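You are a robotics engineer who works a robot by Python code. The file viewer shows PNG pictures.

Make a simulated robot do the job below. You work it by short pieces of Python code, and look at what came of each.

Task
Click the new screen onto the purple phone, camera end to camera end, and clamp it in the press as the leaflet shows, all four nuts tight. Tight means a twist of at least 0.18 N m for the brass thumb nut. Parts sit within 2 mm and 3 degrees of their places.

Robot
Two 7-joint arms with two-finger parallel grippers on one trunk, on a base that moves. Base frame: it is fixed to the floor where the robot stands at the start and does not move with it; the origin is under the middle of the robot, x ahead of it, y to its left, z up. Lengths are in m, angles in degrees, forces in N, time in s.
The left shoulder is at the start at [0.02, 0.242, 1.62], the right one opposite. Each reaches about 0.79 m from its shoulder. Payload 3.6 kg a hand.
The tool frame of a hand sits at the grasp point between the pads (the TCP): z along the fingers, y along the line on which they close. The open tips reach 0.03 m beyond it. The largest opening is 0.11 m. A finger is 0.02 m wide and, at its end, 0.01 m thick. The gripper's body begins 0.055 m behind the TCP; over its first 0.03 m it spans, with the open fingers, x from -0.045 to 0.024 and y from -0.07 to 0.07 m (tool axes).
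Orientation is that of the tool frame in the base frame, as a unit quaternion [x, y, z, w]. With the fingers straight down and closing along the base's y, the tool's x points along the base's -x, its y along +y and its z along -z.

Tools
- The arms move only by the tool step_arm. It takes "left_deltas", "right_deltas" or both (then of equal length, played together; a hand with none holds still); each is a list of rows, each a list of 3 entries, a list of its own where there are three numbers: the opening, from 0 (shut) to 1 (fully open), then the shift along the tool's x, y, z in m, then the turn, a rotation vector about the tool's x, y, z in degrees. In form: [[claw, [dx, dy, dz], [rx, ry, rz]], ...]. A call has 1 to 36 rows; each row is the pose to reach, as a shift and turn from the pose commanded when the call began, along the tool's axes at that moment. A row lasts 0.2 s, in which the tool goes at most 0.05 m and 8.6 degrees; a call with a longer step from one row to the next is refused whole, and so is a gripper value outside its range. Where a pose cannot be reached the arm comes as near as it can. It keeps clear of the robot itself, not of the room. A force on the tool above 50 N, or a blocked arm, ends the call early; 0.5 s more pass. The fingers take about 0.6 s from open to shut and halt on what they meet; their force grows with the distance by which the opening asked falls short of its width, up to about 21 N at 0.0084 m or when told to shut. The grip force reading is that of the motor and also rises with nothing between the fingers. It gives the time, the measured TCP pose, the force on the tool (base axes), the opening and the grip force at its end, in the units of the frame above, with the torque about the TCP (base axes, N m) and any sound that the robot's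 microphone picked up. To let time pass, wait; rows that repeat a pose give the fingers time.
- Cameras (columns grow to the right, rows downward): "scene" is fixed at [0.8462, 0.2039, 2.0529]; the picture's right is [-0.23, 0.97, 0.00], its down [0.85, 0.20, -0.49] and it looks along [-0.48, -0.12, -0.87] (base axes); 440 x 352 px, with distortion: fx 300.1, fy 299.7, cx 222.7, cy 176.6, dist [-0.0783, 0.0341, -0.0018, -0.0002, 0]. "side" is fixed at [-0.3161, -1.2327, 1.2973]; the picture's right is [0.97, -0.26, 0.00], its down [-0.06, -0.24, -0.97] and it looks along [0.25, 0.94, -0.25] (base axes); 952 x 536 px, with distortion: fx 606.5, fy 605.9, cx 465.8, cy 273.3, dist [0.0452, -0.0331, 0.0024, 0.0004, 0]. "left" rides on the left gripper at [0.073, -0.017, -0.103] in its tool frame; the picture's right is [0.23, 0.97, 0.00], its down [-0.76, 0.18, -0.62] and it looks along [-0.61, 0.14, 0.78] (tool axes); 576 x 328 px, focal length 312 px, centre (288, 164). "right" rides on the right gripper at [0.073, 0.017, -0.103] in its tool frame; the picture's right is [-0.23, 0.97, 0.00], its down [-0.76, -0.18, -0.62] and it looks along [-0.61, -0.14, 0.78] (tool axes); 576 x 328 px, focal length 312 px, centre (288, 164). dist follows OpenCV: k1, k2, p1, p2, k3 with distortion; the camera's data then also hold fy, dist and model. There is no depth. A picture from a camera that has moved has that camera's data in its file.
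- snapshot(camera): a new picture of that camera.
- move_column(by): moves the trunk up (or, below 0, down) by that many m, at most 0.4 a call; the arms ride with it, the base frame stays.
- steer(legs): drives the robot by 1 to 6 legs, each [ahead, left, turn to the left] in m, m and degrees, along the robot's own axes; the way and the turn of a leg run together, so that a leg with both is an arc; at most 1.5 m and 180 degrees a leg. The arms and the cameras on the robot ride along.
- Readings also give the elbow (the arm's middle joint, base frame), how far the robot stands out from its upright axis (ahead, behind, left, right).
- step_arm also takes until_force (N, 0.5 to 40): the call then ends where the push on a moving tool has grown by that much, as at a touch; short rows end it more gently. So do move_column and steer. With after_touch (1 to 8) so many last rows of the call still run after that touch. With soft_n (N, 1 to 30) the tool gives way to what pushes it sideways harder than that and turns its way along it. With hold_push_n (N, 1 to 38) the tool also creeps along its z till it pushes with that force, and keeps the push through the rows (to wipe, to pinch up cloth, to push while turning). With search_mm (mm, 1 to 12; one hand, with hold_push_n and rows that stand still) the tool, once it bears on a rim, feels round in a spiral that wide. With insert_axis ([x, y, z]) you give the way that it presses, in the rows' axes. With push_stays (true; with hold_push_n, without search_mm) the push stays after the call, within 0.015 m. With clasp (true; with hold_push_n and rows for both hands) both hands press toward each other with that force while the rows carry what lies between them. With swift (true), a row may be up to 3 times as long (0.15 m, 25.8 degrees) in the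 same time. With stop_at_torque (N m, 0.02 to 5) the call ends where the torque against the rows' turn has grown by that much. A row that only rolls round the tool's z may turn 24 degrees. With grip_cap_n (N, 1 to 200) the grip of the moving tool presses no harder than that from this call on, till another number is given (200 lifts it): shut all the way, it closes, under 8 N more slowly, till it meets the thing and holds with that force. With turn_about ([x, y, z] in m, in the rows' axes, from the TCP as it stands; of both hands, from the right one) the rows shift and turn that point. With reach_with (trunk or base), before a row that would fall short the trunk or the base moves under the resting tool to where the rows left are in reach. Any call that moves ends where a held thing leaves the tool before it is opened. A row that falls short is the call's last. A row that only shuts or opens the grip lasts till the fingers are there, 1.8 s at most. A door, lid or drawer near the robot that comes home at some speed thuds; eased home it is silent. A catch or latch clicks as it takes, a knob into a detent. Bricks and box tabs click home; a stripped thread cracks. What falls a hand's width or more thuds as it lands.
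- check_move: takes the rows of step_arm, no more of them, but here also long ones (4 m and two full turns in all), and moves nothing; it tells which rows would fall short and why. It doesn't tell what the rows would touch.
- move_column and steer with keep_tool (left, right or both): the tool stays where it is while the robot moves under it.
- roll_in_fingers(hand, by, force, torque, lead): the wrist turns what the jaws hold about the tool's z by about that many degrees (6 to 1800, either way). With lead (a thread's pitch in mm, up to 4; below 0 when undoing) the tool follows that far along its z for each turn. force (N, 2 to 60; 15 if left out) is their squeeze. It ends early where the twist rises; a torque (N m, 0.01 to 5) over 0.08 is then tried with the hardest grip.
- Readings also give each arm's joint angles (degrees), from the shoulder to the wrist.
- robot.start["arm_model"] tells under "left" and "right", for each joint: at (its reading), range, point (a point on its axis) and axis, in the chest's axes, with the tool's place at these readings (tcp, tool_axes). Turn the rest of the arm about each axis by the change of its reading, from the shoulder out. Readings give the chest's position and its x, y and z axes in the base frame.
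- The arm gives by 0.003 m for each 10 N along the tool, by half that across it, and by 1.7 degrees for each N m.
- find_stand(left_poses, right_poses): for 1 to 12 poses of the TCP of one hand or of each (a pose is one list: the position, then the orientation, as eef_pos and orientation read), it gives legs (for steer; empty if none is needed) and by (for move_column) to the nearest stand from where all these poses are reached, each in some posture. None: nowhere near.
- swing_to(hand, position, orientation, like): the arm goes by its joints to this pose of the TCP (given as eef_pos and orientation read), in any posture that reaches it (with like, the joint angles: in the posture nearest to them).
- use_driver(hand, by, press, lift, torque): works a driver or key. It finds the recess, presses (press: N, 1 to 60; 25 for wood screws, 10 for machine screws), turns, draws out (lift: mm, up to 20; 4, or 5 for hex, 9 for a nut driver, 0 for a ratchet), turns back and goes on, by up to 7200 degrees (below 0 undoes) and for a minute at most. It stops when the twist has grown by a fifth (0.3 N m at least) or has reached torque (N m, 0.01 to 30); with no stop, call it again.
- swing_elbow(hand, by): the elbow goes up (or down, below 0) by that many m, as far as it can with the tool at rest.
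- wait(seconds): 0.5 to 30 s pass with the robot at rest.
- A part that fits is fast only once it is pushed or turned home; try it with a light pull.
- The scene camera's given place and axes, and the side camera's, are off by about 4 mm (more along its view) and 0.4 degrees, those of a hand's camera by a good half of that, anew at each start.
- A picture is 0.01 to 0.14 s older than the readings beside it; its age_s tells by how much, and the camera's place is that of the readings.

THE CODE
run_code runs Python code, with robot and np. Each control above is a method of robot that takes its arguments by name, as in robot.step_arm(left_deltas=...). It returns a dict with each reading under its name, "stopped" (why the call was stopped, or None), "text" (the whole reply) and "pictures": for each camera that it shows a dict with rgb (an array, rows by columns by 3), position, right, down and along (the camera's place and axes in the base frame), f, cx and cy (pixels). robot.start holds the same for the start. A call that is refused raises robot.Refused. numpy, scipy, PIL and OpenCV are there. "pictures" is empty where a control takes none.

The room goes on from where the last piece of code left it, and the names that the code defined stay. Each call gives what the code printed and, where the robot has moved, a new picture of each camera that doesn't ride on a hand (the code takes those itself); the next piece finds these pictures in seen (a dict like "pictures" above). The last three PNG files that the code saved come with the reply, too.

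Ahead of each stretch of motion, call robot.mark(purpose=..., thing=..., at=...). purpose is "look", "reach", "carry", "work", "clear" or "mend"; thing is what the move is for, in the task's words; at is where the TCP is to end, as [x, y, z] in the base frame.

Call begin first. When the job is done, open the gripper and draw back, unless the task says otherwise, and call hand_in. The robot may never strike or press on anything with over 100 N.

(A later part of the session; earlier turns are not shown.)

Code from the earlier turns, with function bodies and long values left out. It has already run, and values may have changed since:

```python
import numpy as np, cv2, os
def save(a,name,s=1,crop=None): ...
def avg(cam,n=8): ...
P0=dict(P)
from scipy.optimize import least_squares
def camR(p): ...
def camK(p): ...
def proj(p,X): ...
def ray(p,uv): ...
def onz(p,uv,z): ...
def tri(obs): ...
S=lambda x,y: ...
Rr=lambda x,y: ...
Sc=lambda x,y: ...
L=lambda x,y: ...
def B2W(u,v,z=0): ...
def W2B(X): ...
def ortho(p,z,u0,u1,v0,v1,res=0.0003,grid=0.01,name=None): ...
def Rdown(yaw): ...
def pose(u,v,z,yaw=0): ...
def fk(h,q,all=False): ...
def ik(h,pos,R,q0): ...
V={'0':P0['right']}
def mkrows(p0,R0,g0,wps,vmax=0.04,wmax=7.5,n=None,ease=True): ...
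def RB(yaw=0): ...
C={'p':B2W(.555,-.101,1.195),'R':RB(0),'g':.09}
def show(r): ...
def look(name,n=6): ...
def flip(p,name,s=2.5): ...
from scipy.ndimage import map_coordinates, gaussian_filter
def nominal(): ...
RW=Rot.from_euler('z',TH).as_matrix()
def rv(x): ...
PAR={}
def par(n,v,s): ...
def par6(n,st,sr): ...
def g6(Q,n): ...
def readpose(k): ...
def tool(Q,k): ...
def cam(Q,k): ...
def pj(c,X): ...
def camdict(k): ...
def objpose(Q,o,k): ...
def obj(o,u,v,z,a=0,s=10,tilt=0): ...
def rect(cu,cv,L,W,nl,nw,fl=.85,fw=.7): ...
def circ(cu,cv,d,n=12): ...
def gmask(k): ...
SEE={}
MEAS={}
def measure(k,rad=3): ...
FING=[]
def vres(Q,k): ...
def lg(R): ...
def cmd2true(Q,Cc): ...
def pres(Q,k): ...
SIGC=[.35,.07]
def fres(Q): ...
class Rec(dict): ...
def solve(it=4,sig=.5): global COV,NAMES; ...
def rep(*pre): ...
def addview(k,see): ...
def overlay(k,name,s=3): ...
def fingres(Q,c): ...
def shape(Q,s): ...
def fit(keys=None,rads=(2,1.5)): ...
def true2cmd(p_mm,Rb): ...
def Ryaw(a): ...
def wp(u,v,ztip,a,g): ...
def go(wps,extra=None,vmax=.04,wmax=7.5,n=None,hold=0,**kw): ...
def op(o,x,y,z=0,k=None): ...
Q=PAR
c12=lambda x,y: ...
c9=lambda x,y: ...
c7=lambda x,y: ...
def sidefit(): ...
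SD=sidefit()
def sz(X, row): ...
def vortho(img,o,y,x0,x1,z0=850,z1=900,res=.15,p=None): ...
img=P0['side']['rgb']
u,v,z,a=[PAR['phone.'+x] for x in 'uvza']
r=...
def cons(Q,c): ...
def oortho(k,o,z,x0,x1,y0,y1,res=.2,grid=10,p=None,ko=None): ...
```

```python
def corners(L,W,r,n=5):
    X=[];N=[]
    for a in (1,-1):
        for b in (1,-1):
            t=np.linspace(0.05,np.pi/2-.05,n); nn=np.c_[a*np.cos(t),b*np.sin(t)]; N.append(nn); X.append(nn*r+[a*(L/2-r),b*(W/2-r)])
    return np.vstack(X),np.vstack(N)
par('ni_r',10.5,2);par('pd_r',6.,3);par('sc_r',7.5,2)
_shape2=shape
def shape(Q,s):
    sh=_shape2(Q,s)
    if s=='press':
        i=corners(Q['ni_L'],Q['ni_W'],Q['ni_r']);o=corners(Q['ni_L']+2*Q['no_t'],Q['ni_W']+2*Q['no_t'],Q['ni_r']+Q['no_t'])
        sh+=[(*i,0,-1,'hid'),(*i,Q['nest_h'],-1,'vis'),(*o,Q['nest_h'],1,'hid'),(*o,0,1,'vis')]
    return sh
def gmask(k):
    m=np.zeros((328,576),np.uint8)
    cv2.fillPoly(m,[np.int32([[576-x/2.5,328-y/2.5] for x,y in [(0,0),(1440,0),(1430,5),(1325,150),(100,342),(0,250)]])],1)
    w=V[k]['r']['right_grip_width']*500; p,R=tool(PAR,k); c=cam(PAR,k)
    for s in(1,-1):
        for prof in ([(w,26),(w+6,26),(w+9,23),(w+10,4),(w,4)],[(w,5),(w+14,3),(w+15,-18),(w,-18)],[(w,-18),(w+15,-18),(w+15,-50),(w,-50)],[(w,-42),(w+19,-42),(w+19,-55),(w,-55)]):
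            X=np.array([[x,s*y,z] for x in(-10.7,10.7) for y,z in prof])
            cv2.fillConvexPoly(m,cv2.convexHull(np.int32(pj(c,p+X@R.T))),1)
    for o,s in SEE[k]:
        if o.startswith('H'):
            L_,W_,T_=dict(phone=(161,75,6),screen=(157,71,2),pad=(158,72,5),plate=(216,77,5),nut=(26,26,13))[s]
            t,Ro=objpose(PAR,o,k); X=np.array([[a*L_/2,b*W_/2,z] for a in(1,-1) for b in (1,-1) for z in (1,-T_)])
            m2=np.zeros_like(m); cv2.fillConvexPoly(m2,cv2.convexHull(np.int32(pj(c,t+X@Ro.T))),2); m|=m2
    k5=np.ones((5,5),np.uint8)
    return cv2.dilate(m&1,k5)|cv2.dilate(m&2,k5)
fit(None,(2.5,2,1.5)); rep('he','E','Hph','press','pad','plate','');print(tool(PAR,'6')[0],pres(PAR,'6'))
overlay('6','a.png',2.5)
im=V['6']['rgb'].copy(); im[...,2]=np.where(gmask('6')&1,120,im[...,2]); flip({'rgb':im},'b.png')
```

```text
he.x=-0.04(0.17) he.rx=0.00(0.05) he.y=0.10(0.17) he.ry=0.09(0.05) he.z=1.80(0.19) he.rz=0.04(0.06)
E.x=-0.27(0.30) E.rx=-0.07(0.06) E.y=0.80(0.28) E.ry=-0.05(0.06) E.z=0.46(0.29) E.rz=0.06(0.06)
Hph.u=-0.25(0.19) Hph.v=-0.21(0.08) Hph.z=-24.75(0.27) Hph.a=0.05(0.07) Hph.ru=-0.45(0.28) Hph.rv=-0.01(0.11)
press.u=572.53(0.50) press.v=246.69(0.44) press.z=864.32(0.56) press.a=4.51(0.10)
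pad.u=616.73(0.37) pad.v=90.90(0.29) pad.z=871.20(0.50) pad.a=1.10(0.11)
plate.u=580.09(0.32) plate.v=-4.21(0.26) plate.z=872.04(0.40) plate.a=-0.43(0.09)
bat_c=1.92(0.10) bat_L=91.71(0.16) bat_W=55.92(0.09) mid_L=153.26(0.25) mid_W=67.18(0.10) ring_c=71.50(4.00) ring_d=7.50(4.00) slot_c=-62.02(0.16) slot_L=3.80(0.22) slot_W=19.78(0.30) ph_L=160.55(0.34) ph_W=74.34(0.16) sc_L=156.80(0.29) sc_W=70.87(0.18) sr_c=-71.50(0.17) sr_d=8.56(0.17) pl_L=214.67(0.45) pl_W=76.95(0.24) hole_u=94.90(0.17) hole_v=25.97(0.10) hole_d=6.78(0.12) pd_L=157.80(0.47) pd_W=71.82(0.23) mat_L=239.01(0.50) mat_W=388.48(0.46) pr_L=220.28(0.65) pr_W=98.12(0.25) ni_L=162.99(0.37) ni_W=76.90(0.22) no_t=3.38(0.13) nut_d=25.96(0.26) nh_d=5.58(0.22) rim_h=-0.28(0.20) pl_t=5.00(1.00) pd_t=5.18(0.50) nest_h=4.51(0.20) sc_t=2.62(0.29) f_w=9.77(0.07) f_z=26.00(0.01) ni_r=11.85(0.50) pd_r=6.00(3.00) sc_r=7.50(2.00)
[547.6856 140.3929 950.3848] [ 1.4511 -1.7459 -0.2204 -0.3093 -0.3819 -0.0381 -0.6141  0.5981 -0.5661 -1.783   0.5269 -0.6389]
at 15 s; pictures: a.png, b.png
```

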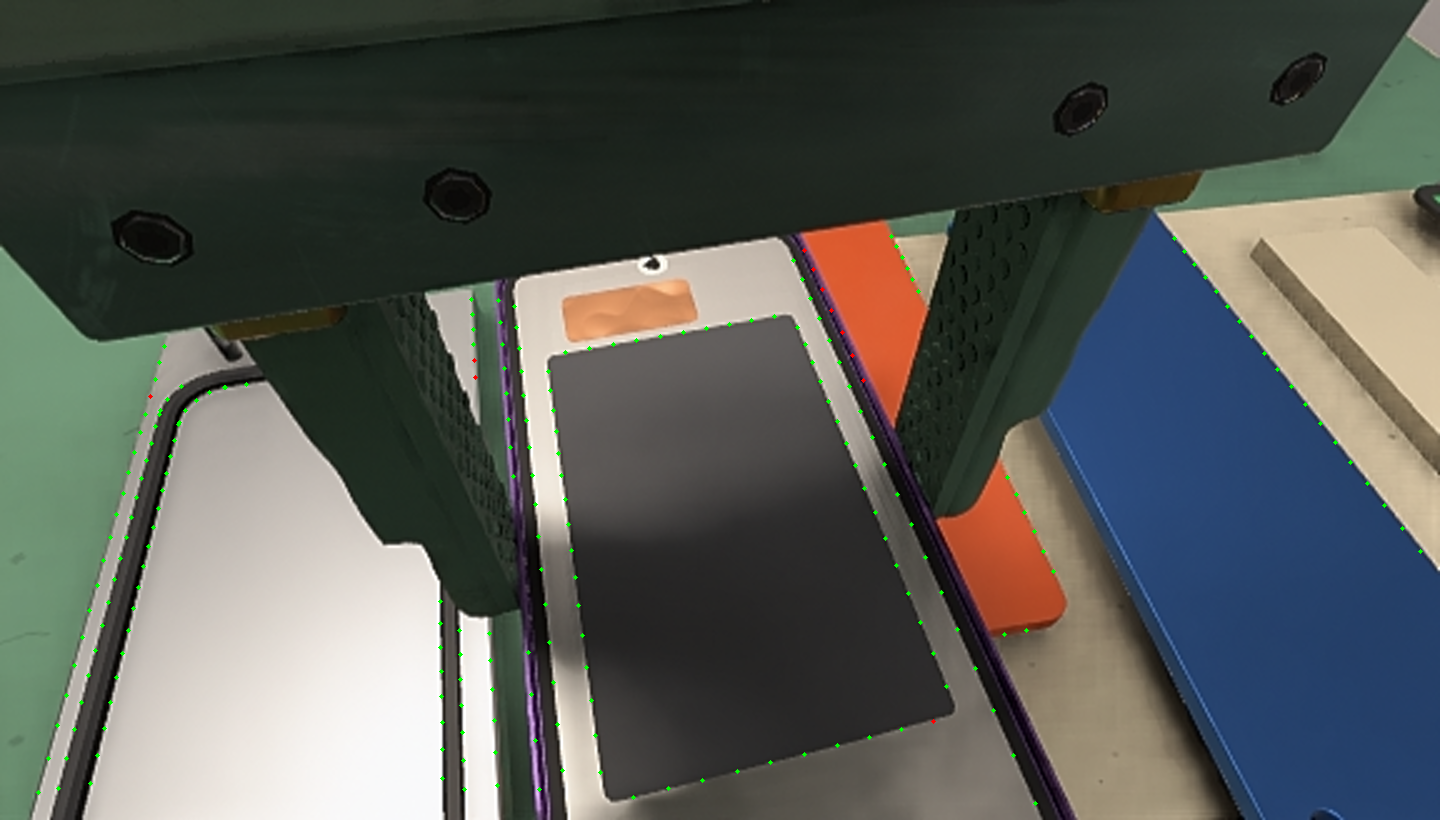

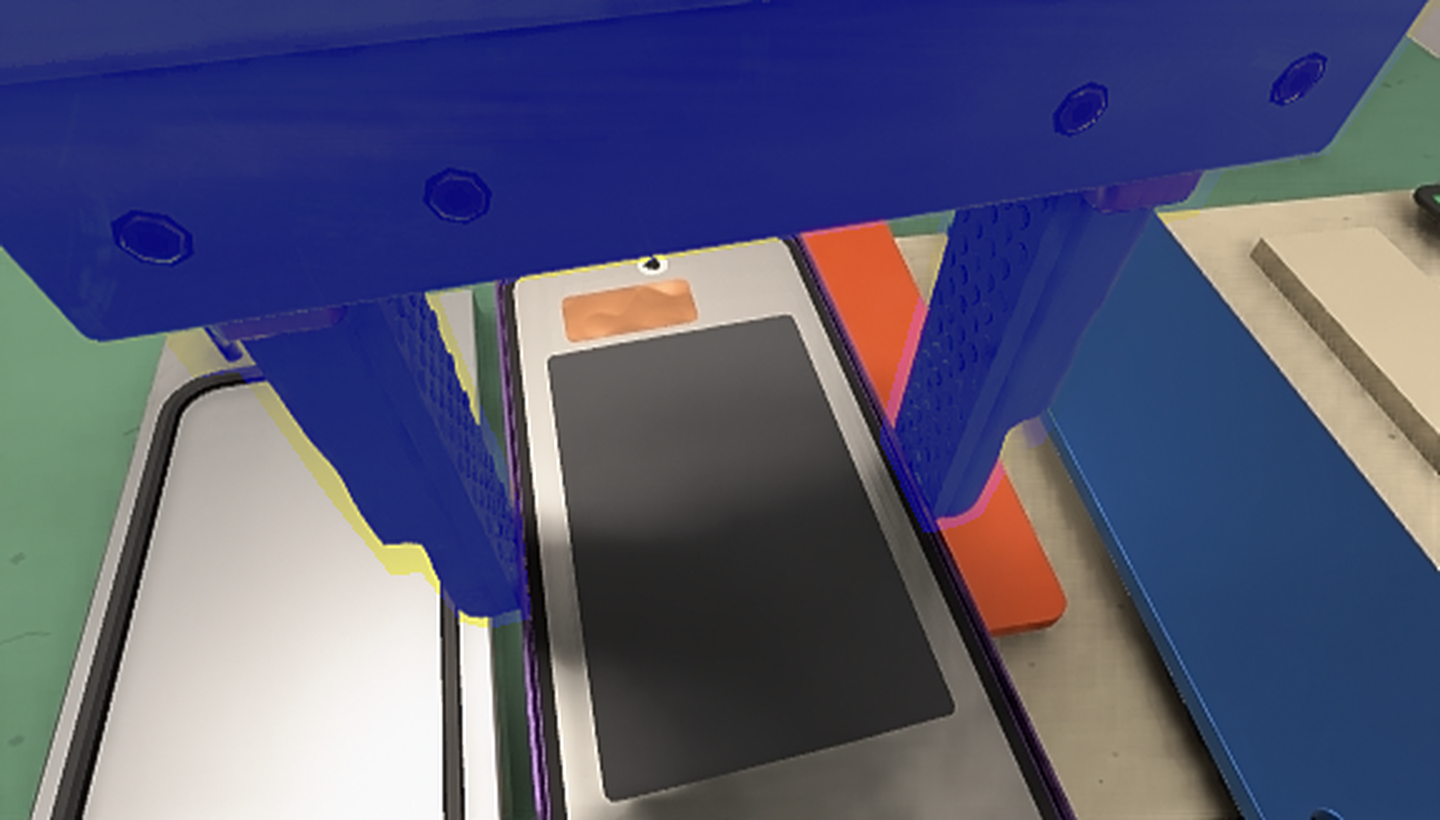

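```python
pu,pv,pz,pa=[PAR['press.'+x] for x in 'uvza']
tu,tv=pu+.25,pv+.2
r=go([wp(tu-4,tv-14,920,pa,0),wp(tu,tv,906,pa,0)],extra=[wp(tu,tv,z_,pa,0) for z_ in (892,881,876)],vmax=.03)
look('7'); addview('7',[('Hph','phone'),('press','press'),('pad','pad')]); fit(['7'],(3,2,1.5)); rep('E','Hph','press');print(objpose(PAR,'Hph','7'),pres(PAR,'7'))
overlay('7','a.png',2.5)
img=avg('side')['rgb']; save(np.vstack([vortho(img,'press',-37.3,-115,115,854,900),vortho(P0['side']['rgb'],'press',-37.3,-115,115,854,900)]),'b.png')
```

```text
t 16.7 stop None | uvz [0.5736 0.2476 0.9022] cmd [0.5732 0.2462 0.9018] rot [-0.08 -0.03 -0.13] F [0.4, 0.0, -0.6] T [0.02, 0.01, -0.04] w 0.0746 20.7 q [13.5, -3.6, -14.6, 81.3, 37.8, -115.0, 63.2]
["right joints allow a turn about the tool's z of: [10.0, -260.0]"]
E.x=-0.19(0.27) E.rx=-0.08(0.05) E.y=0.92(0.26) E.ry=-0.06(0.06) E.z=0.39(0.26) E.rz=0.03(0.05)
Hph.u=-0.25(0.19) Hph.v=-0.22(0.08) Hph.z=-24.74(0.26) Hph.a=0.04(0.07) Hph.ru=-0.53(0.23) Hph.rv=0.00(0.10)
press.u=572.40(0.48) press.v=246.70(0.31) press.z=865.11(0.40) press.a=4.51(0.09)
(array([572.8113, 246.8994, 876.617 ]), array([[ 0.9971, -0.0767, -0.001 ],
       [ 0.0767,  0.997 ,  0.0096],
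       [ 0.0002, -0.0096,  1.    ]])) [ 0.2621 -0.9611  0.1713 -0.2258  0.7564  0.1823  0.1549  0.3115 -1.1813 -0.0689 -0.0908 -0.8917]
at 17 s; pictures: scene, side, a.png, b.png
```

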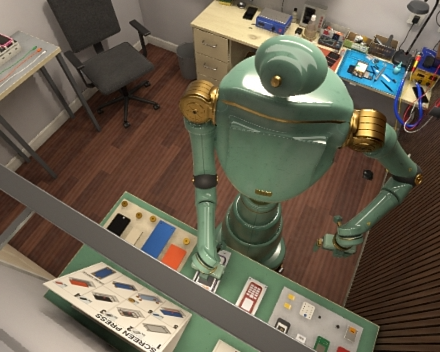

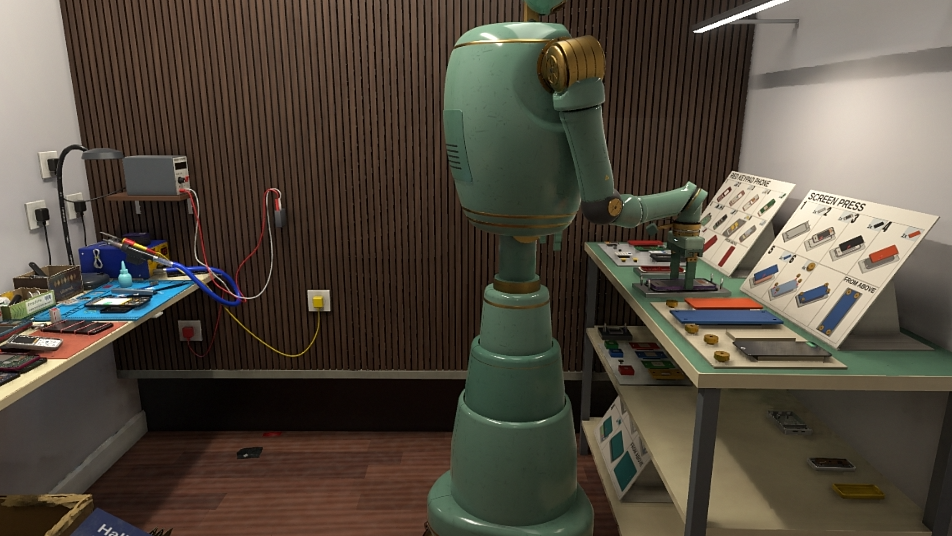

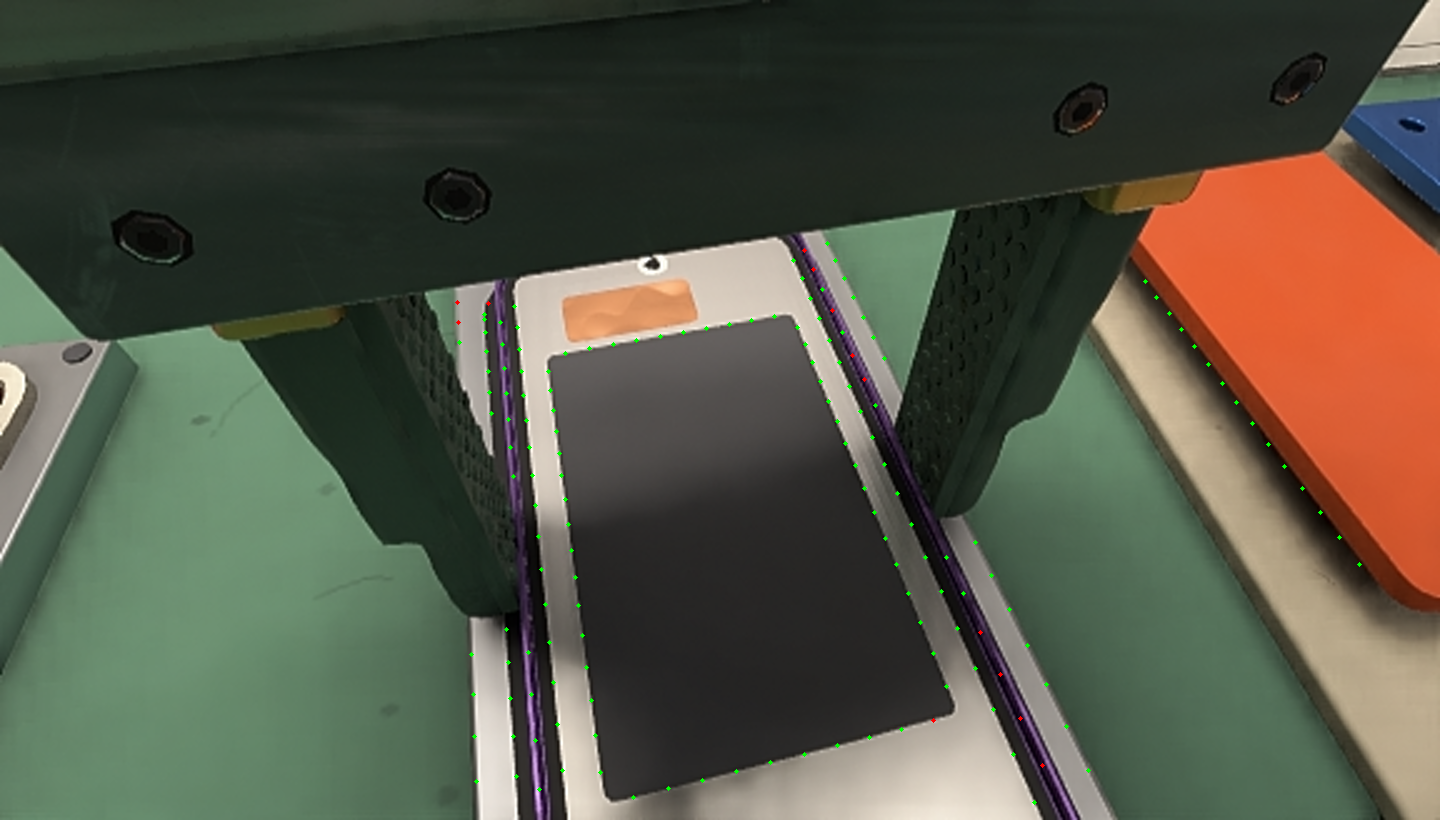

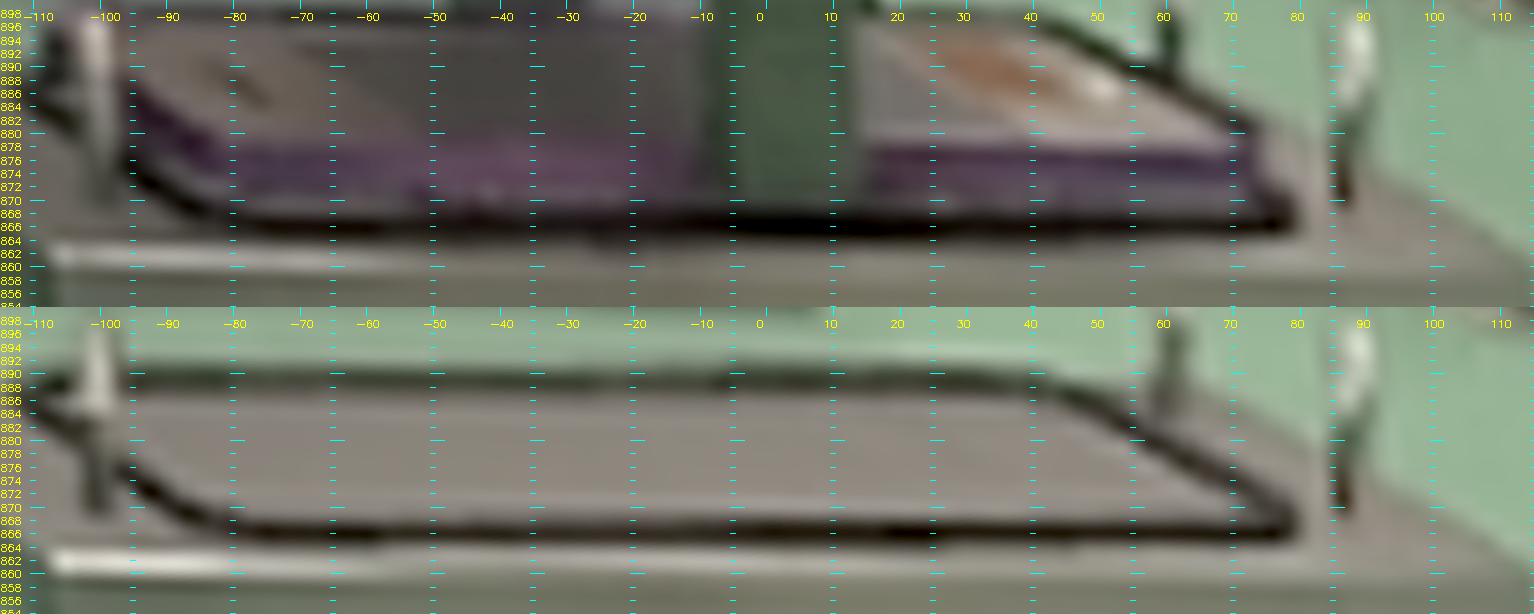

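```python
pu,pv,pz,pa=[PAR['press.'+x] for x in 'uvza']
tu,tv=pu+.25,pv+.1
r=go([wp(tu,tv,868.0,pa,0)],n=3,ease=False,hold=2) if False else go([wp(tu,tv,868.0,pa,0)],n=3,hold=2)
import inspect
def measure(k,rad=3):
    im=V[k]['rgb'].astype(np.float32); m=gmask(k); c=cam(PAR,k); out=[]
    im=gaussian_filter(im,(.6,.6,0)); ss=np.arange(-rad-1,rad+1.01,.25); gray=im.mean(2)
    chan={'pad':im[...,1]-im[...,0],'plate':im[...,0]-im[...,2],'nut':im[...,2]-im[...,0]}
    for o,s in SEE[k]:
        t,R=objpose(PAR,o,k)
        for j,(X,N,z,pol,which) in enumerate(shape(PAR,s)):
            if (o,j) in SKIP.get(k,()): continue
            X3=t+np.c_[X,np.full(len(X),z)]@R.T; N3=np.c_[N,np.zeros(len(N))]@R.T; T3=np.cross(R[:,2],N3)
            uv=pj(c,X3); tg=pj(c,X3+.1*T3)-uv; n=np.c_[tg[:,1],-tg[:,0]]; n/=np.linalg.norm(n,axis=1)[:,None]
            n*=np.sign(((pj(c,X3+.1*N3)-uv)*n).sum(1))[:,None]
            f=((c[0]-X3)*N3).sum(1)
            ok=(uv[:,0]>4)&(uv[:,0]<572)&(uv[:,1]>4)&(uv[:,1]<324)&(((X3-c[0])@c[1])[:,2]>20)
            if which=='hid': ok&=f<0
            if which=='vis': ok&=f>0
            if s=='mat': ok&=~((N[:,0]>0)&(X[:,1]>-175))
            idx=[];ob=[]; I=chan[s] if pol in(0,2) else pol*gray
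            for i in np.where(ok)[0]:
                if m[int(uv[i,1]),int(uv[i,0])]&(1 if o.startswith('H') else 3): continue
                tt=np.array([n[i,1],-n[i,0]]); offs=(-2,-1,0,1,2) if len(X)>31 else (0,)
                pr=np.mean([map_coordinates(I,(uv[i]+a*tt+ss[:,None]*n[i]-.5).T[::-1],order=1,mode='nearest') for a in offs],0)
                g=pr[4:]-pr[:-4]; sm=ss[2:-2]; a=np.argmax(g)
                if g[a]<6 or a<2 or a>len(g)-3: continue
                lo=a;hi=a
                while lo>0 and g[lo-1]>.5*g[a]: lo-=1
                while hi<len(g)-1 and g[hi+1]>.5*g[a]: hi+=1
                w=g[lo:hi+1]-.5*g[a]; idx.append(i); ob.append(uv[i]+n[i]*(sm[lo:hi+1]@w/w.sum()))
            if idx: out.append((o,s,j,np.array(idx),np.array(ob),n[idx]))
    MEAS[k]=out
SKIP={}
look('8'); V['8']['C']=None; addview('8',[('Hph','phone'),('press','press'),('pad','pad')]); fit(['8'],(3,)); fit(None,(3,2,1.5)); rep('E','Hph','press','pad','plate','');print(objpose(PAR,'Hph','8'),tool(PAR,'8')[0],cmd2true(PAR,C)[0])
overlay('8','a.png',2.5)
img=avg('side')['rgb']; save(vortho(img,'press',-37.3,-115,115,854,900),'b.png')
```

```text
t 17.8 stop None | uvz [0.5717 0.2479 0.8968] cmd [0.5729 0.246  0.8939] rot [-0.22 -0.14 -0.03] F [0.1, -0.4, 8.0] T [-0.06, 0.07, -0.03] w 0.0746 20.5 q [13.7, -3.4, -14.9, 80.3, 37.5, -113.9, 62.7]
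['right_mean force: [-0.12, -0.64, 8.09]', "right joints allow a turn about the tool's z of: [10.0, -260.0]"]
E.x=-0.16(0.27) E.rx=-0.08(0.05) E.y=1.00(0.25) E.ry=-0.06(0.06) E.z=0.33(0.25) E.rz=0.03(0.05)
Hph.u=-0.23(0.18) Hph.v=-0.21(0.08) Hph.z=-24.77(0.25) Hph.a=0.03(0.07) Hph.ru=-0.59(0.20) Hph.rv=0.02(0.09)
press.u=572.46(0.48) press.v=246.93(0.27) press.z=864.78(0.37) press.a=4.52(0.08)
pad.u=616.40(0.33) pad.v=91.42(0.23) pad.z=872.33(0.35) pad.a=0.94(0.10)
plate.u=580.09(0.31) plate.v=-4.13(0.23) plate.z=872.21(0.35) plate.a=-0.39(0.08)
bat_c=1.92(0.10) bat_L=91.74(0.15) bat_W=55.91(0.08) mid_L=153.27(0.24) mid_W=67.17(0.10) ring_c=71.50(4.00) ring_d=7.50(4.00) slot_c=-62.00(0.16) slot_L=3.80(0.22) slot_W=19.79(0.30) ph_L=160.45(0.32) ph_W=74.26(0.14) sc_L=156.88(0.27) sc_W=70.89(0.17) sr_c=-71.51(0.16) sr_d=8.53(0.17) pl_L=215.08(0.42) pl_W=77.27(0.23) hole_u=94.91(0.16) hole_v=25.96(0.09) hole_d=6.80(0.11) pd_L=156.85(0.43) pd_W=71.72(0.20) mat_L=238.97(0.48) mat_W=388.63(0.40) pr_L=220.30(0.62) pr_W=98.18(0.18) ni_L=162.98(0.33) ni_W=76.87(0.17) no_t=3.50(0.11) nut_d=25.99(0.25) nh_d=5.63(0.20) rim_h=0.10(0.19) pl_t=5.00(1.00) pd_t=5.69(0.24) nest_h=4.37(0.18) sc_t=2.38(0.28) f_w=9.77(0.07) f_z=26.00(0.01) ni_r=11.58(0.50) pd_r=6.00(3.00) sc_r=7.50(2.00)
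(array([572.4598, 247.3048, 872.9009]), array([[ 0.997 , -0.0778, -0.0017],
       [ 0.0778,  0.9969,  0.011 ],
       [ 0.0008, -0.0111,  0.9999]])) [572.642  247.5527 897.6754] [572.6753 246.883  893.931 ]
at 18 s; pictures: scene, side, a.png, b.png
```

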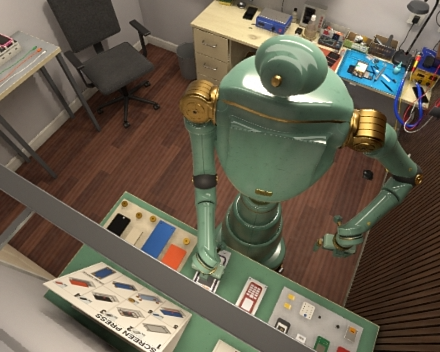

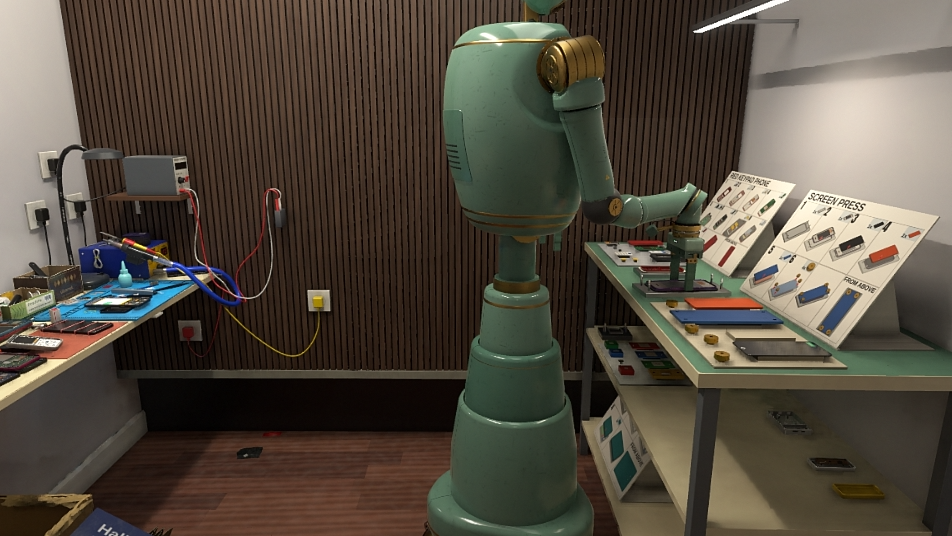

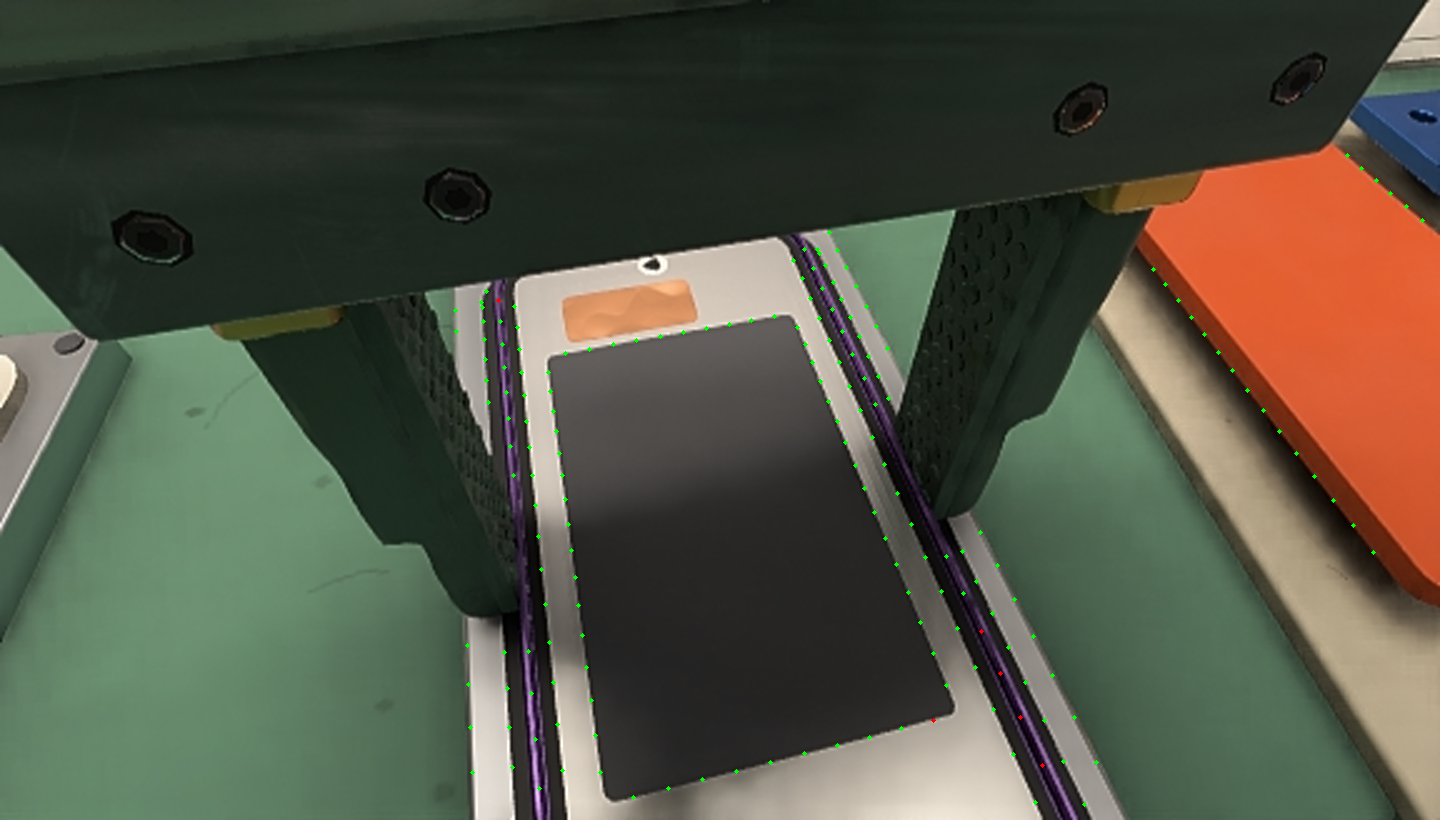

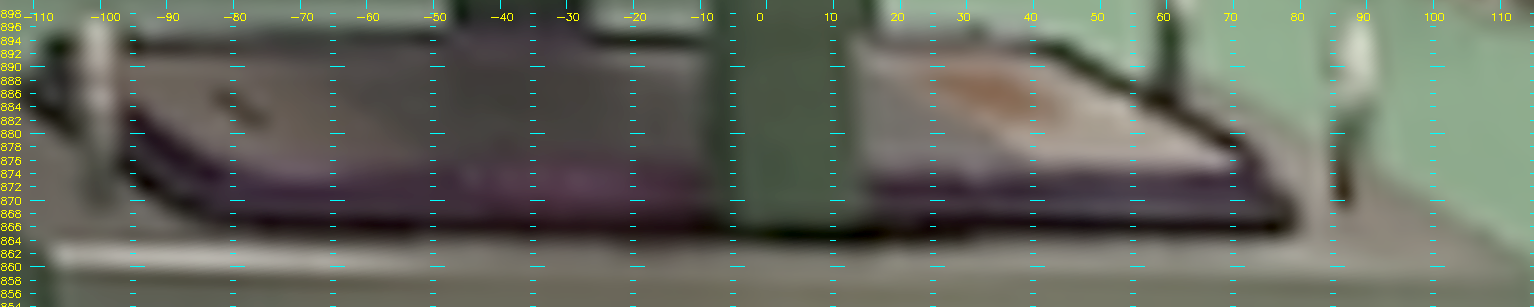

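```python
robot.mark(purpose='clear',thing='purple phone',at=wp(tu,tv,920,pa,80)[0].tolist())
r=go([wp(tu,tv,869.0,pa,80)],n=1,hold=2)
look('9'); V['9']['C']=None; obj('ph2',572.4,247.2,871.5,4.5,3,tilt=1)
addview('9',[('ph2','phone'),('press','press'),('pad','pad')]); SKIP['9']=SKIP['8']=SKIP['7']=[('press',1),('press',2),('press',5),('press',6),('ph2',3),('Hph',3)]
fit(['7','8','9'],(4,2,1.5)); rep('E','Hph','ph2','press');print(objpose(PAR,'Hph','8')[0],tool(PAR,'8')[0],tool(PAR,'9')[0],cmd2true(PAR,C)[0])
overlay('9','a.png',2.5)
img2=avg('side')['rgb']; save(np.vstack([vortho(i,'press',-37.3,-115,115,854,900) for i in (img,img2)]),'b.png')
```

```text
t 18.5 stop None | uvz [0.5728 0.2483 0.8941] cmd [0.5729 0.2459 0.895 ] rot [-0.21 -0.03 -0.03] F [-0.9, -0.2, 1.9] T [0.05, 0.09, 0.01] w 0.0835 8.2 q [13.6, -3.3, -15.2, 80.0, 37.3, -113.3, 62.6]
['right_mean force: [-0.94, -0.52, 1.14]', "right joints allow a turn about the tool's z of: [10.0, -260.0]"]
E.x=-0.16(0.27) E.rx=-0.08(0.05) E.y=1.05(0.25) E.ry=-0.06(0.06) E.z=0.33(0.25) E.rz=0.03(0.05)
Hph.u=-0.21(0.18) Hph.v=-0.22(0.08) Hph.z=-24.78(0.25) Hph.a=0.05(0.07) Hph.ru=-0.48(0.20) Hph.rv=0.03(0.09)
ph2.u=573.40(0.55) ph2.v=247.39(0.26) ph2.z=870.96(0.39) ph2.a=4.55(0.10) ph2.ru=-0.22(0.37) ph2.rv=-0.01(0.16)
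press.u=572.43(0.48) press.v=247.02(0.24) press.z=864.81(0.35) press.a=4.52(0.08)
[572.5237 247.3986 872.9412] [572.6844 247.6452 897.7253] [572.4276 247.3172 894.5613] [572.6479 246.8609 895.018 ]
at 19 s; pictures: scene, side, a.png, b.png
```

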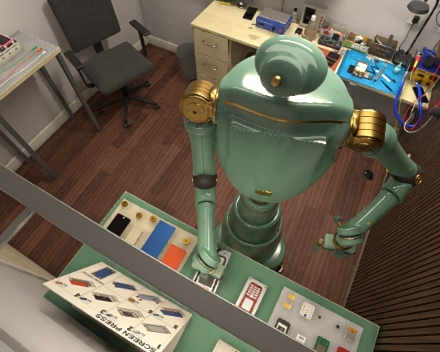

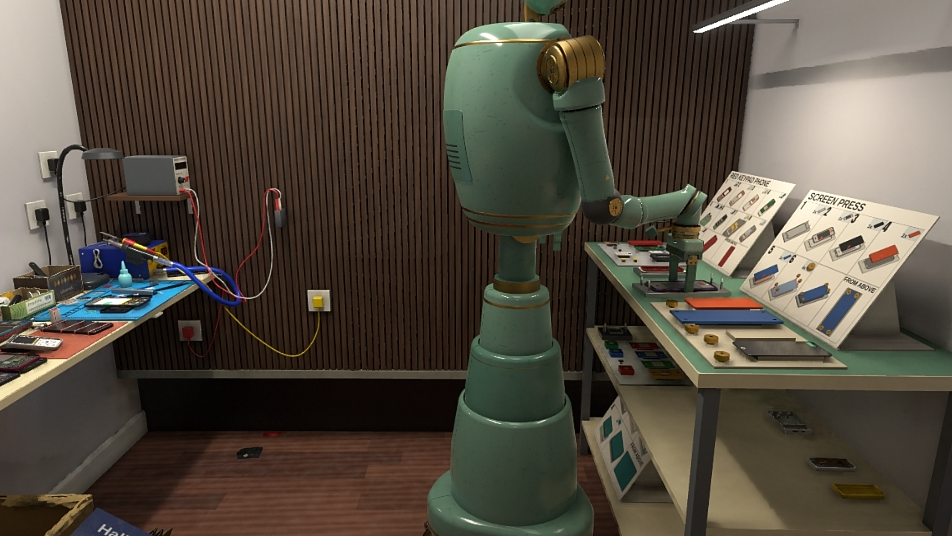

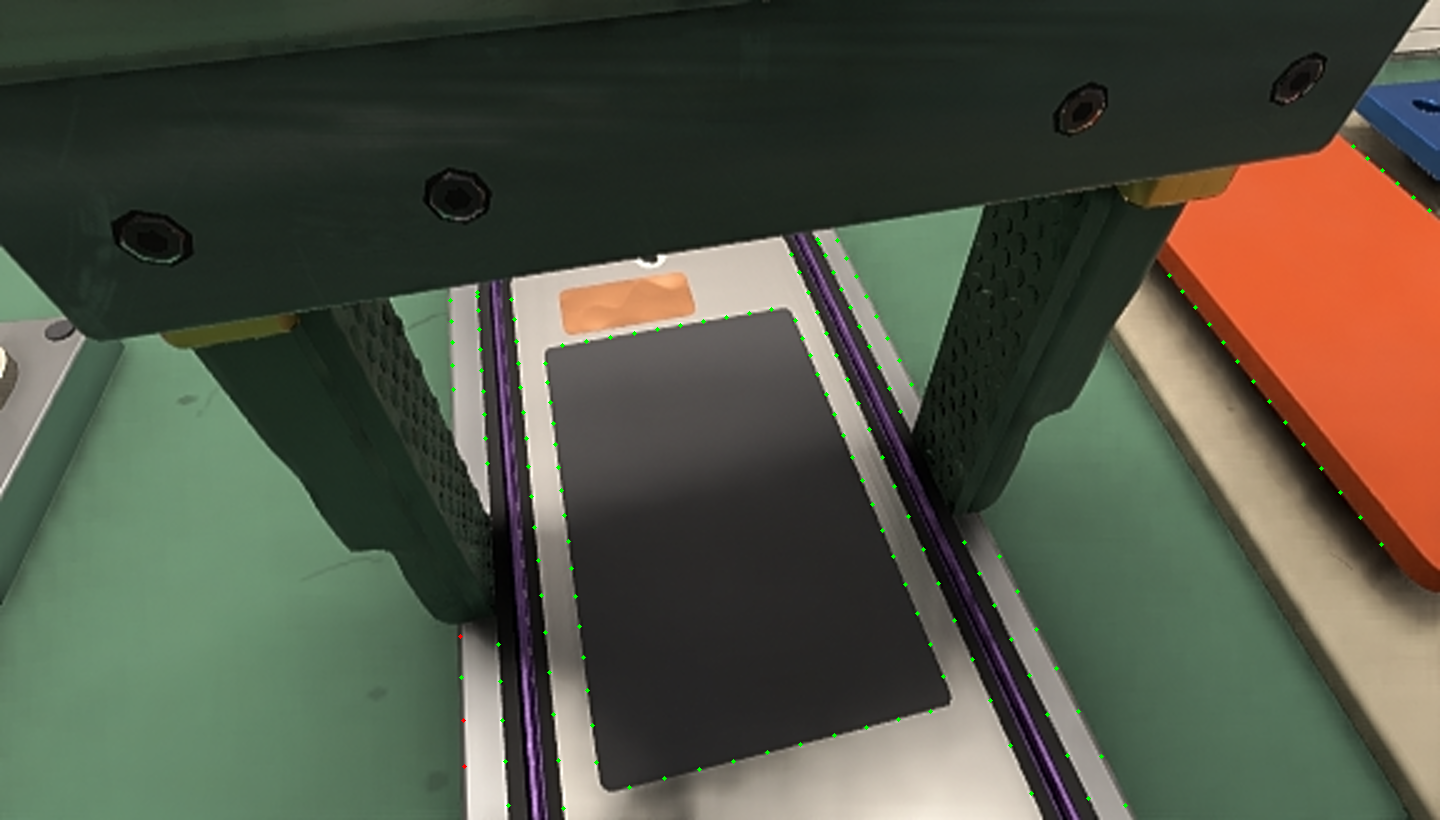

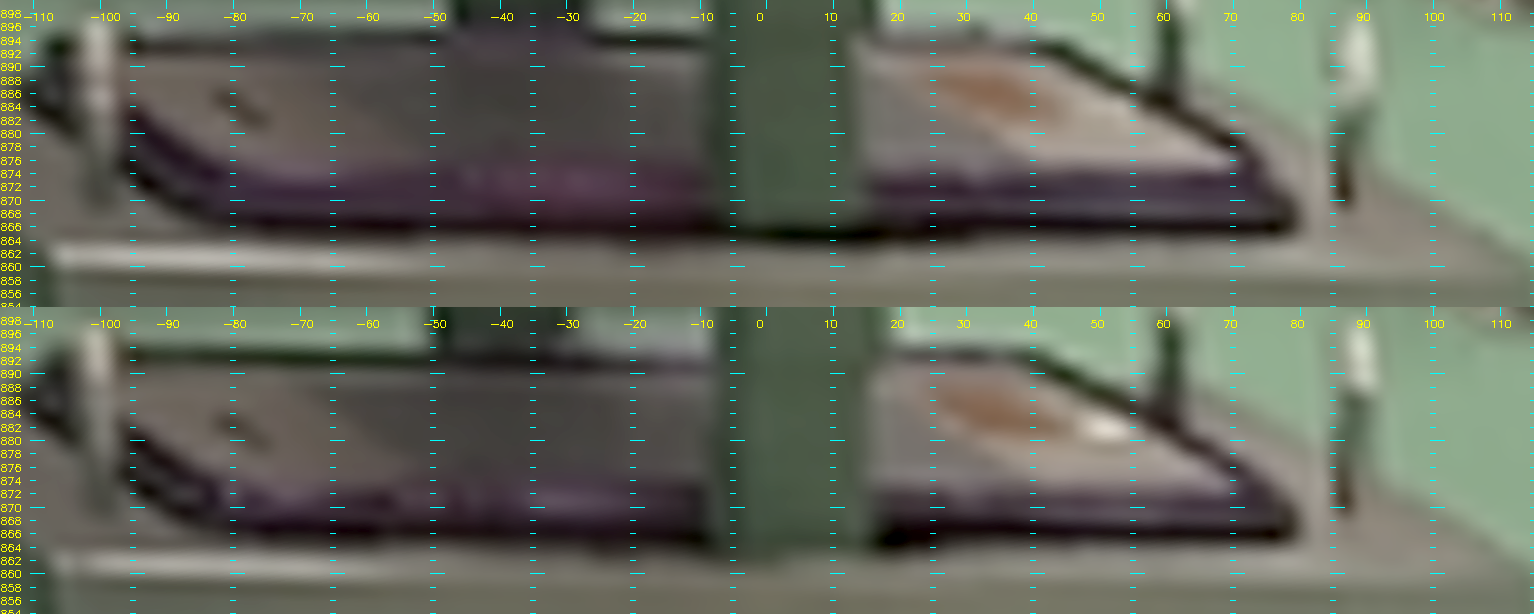

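```python
r=go([wp(tu,tv,869.5,pa,90)],n=1,extra=[wp(tu,tv,872,pa,90),wp(tu,tv,888,pa,90),wp(tu,tv-5,910,pa,90),wp(tu,tv-15,922,pa,90)])
look('10'); addview('10',[('ph2','phone'),('press','press'),('pad','pad')]); SKIP['10']=SKIP['9']
fit(['10'],(4,2,1.5)); rep('E','ph2','press','');print(tool(PAR,'10')[0],cmd2true(PAR,C)[0])
overlay('10','a.png',2.5)
save(oortho('10','ph2',0,-30,120,-55,55,res=.13),'b.png')
```

```text
t 20.2 stop None | uvz [0.5727 0.2321 0.948 ] cmd [0.5729 0.2308 0.9479] rot [-0.21 -0.03 -0.03] F [-0.2, 0.8, 0.8] T [-0.01, -0.02, -0.03] w 0.0899 0.0 q [12.1, -6.1, -9.5, 91.7, 42.6, -129.8, 66.3]
["right joints allow a turn about the tool's z of: [0.0, -270.0]"]
E.x=-0.15(0.24) E.rx=-0.09(0.04) E.y=1.08(0.23) E.ry=-0.07(0.05) E.z=0.33(0.23) E.rz=0.04(0.05)
ph2.u=572.86(0.32) ph2.v=247.23(0.22) ph2.z=870.82(0.36) ph2.a=4.48(0.08) ph2.ru=-0.25(0.29) ph2.rv=0.06(0.14)
press.u=572.91(0.36) press.v=246.95(0.22) press.z=864.83(0.33) press.a=4.47(0.07)
bat_c=1.93(0.09) bat_L=91.76(0.14) bat_W=55.93(0.08) mid_L=153.29(0.22) mid_W=67.18(0.09) ring_c=71.50(4.00) ring_d=7.50(4.00) slot_c=-62.01(0.15) slot_L=3.80(0.22) slot_W=19.79(0.30) ph_L=160.61(0.32) ph_W=74.38(0.15) sc_L=156.87(0.27) sc_W=70.88(0.17) sr_c=-71.51(0.16) sr_d=8.54(0.17) pl_L=215.11(0.41) pl_W=77.28(0.23) hole_u=94.91(0.16) hole_v=25.96(0.09) hole_d=6.80(0.11) pd_L=156.95(0.32) pd_W=71.67(0.18) mat_L=238.97(0.47) mat_W=388.64(0.39) pr_L=220.22(0.50) pr_W=98.08(0.15) ni_L=162.94(0.32) ni_W=76.83(0.16) no_t=3.49(0.10) nut_d=26.00(0.25) nh_d=5.62(0.20) rim_h=-0.34(0.20) pl_t=5.00(1.00) pd_t=5.68(0.21) nest_h=4.38(0.16) sc_t=2.46(0.28) f_w=9.77(0.07) f_z=26.00(0.01) ni_r=11.57(0.38) pd_r=6.00(3.00) sc_r=7.50(2.00)
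[572.391  232.1518 948.0909] [572.6435 231.8297 947.9742]
at 20 s; pictures: scene, side, a.png, b.png
```

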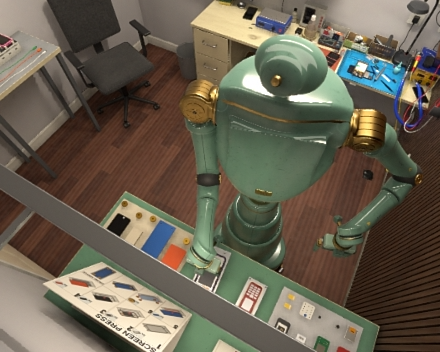

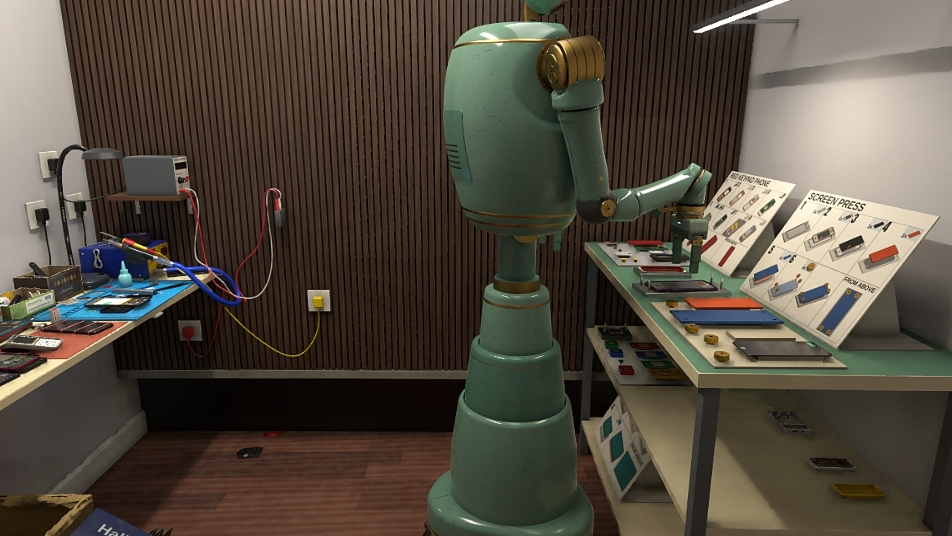

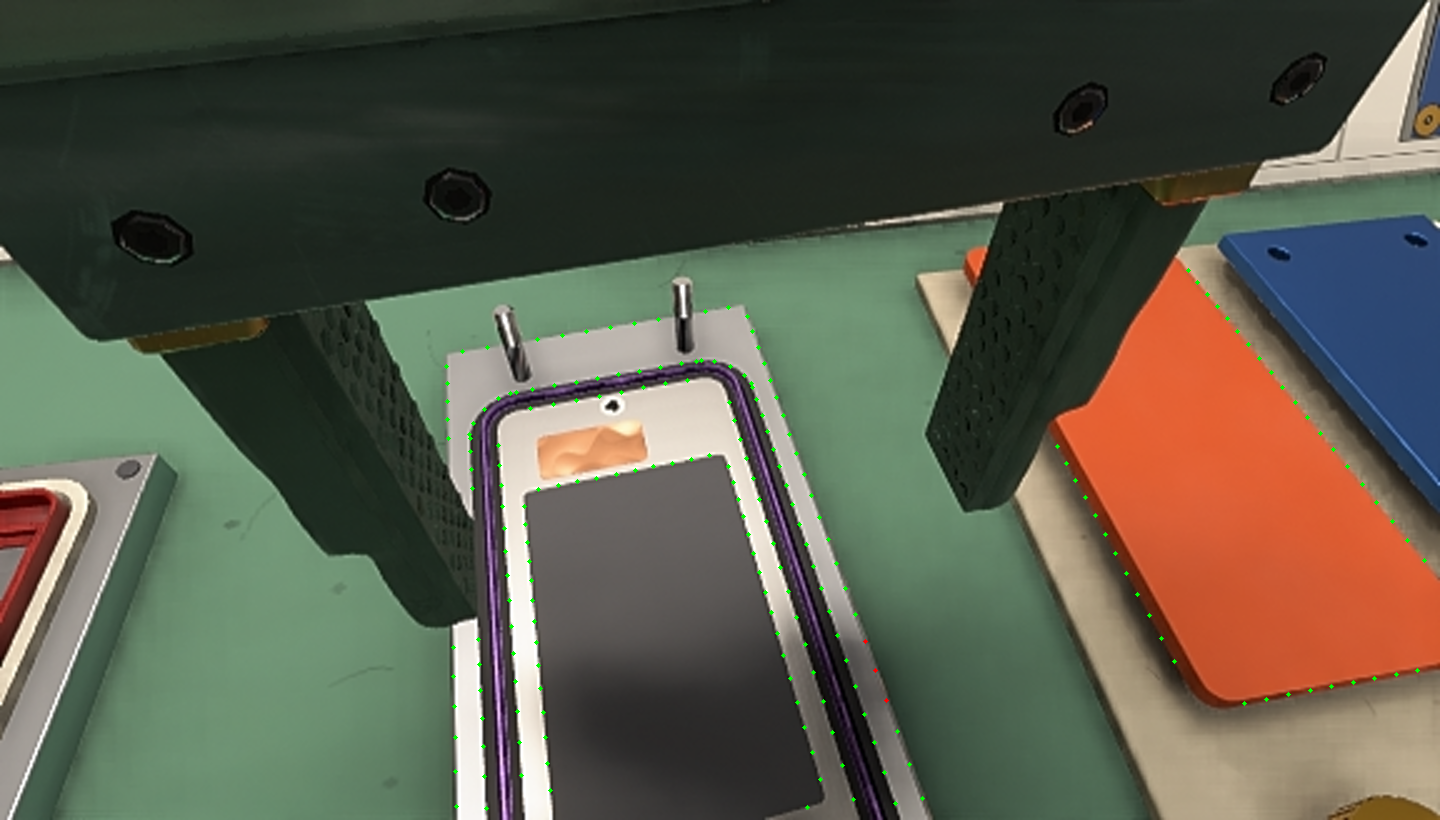

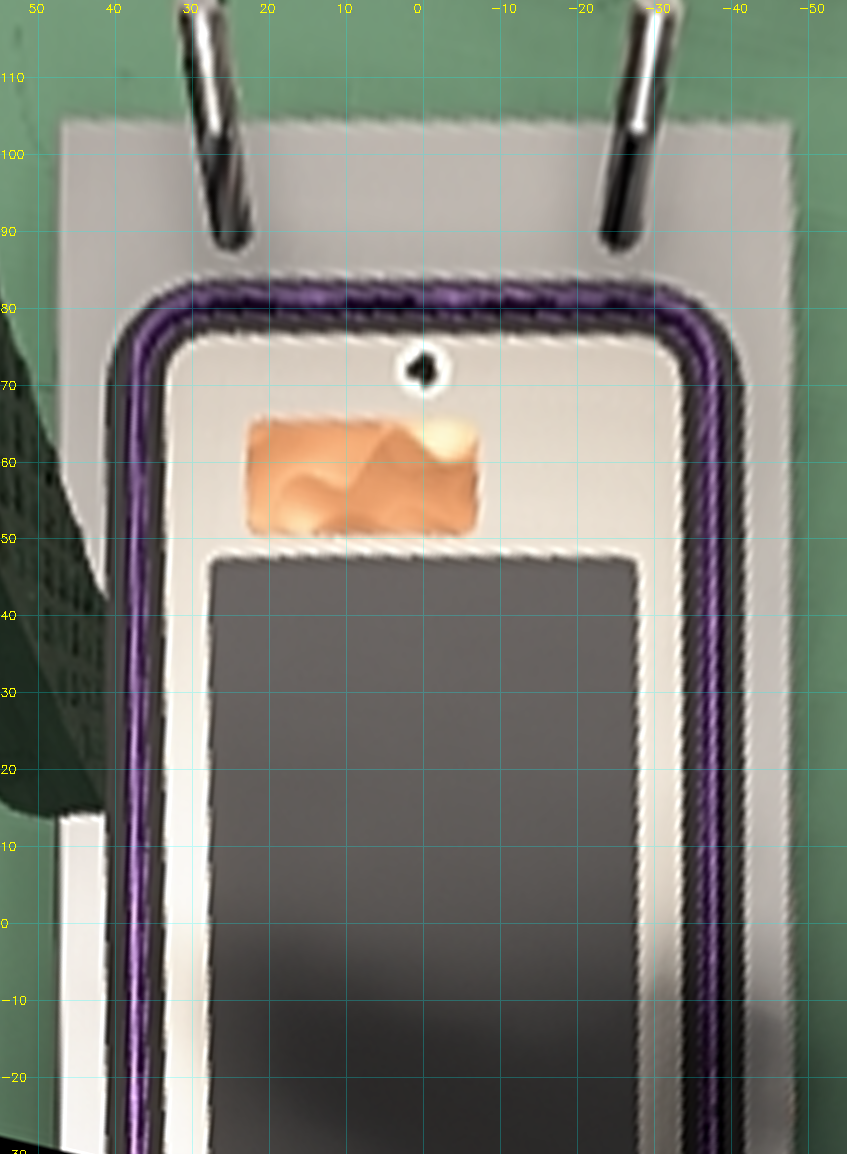

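```python
su,sv,sz_,sa=[PAR['screen.'+x] for x in 'uvza']; print(su,sv,sz_,sa)
path=[wp(585,40,925,90,86),wp(su,sv+12,905,172,82),wp(su,sv,885,180+sa,82)]
rows=mkrows(C['p'],C['R'],C['g'],path,wmax=8.3); print(len(rows)); print(robot.check_move(right_deltas=rows)['text'])
rows=mkrows(C['p'],C['R'],C['g'],path+[wp(su,sv,868,180+sa,82),wp(su,sv,905,180+sa,82),wp(590,30,925,92,86),wp(tu,tv-20,920,10,82),wp(tu,tv,875,4.5,82)],n=36); print(robot.check_move(right_deltas=rows)['text'])
rows=mkrows(C['p'],C['R'],C['g'],[wp(tu,tv-15,922,-60,90)]); print(robot.check_move(right_deltas=rows)['text'])
```

```text
607.8086601767352 -188.73851395089196 868.6738254388616 -0.011319562894799254
23
every row is in reach
every row is in reach
every row is in reach
at 20 s; pictures: scene, side
```

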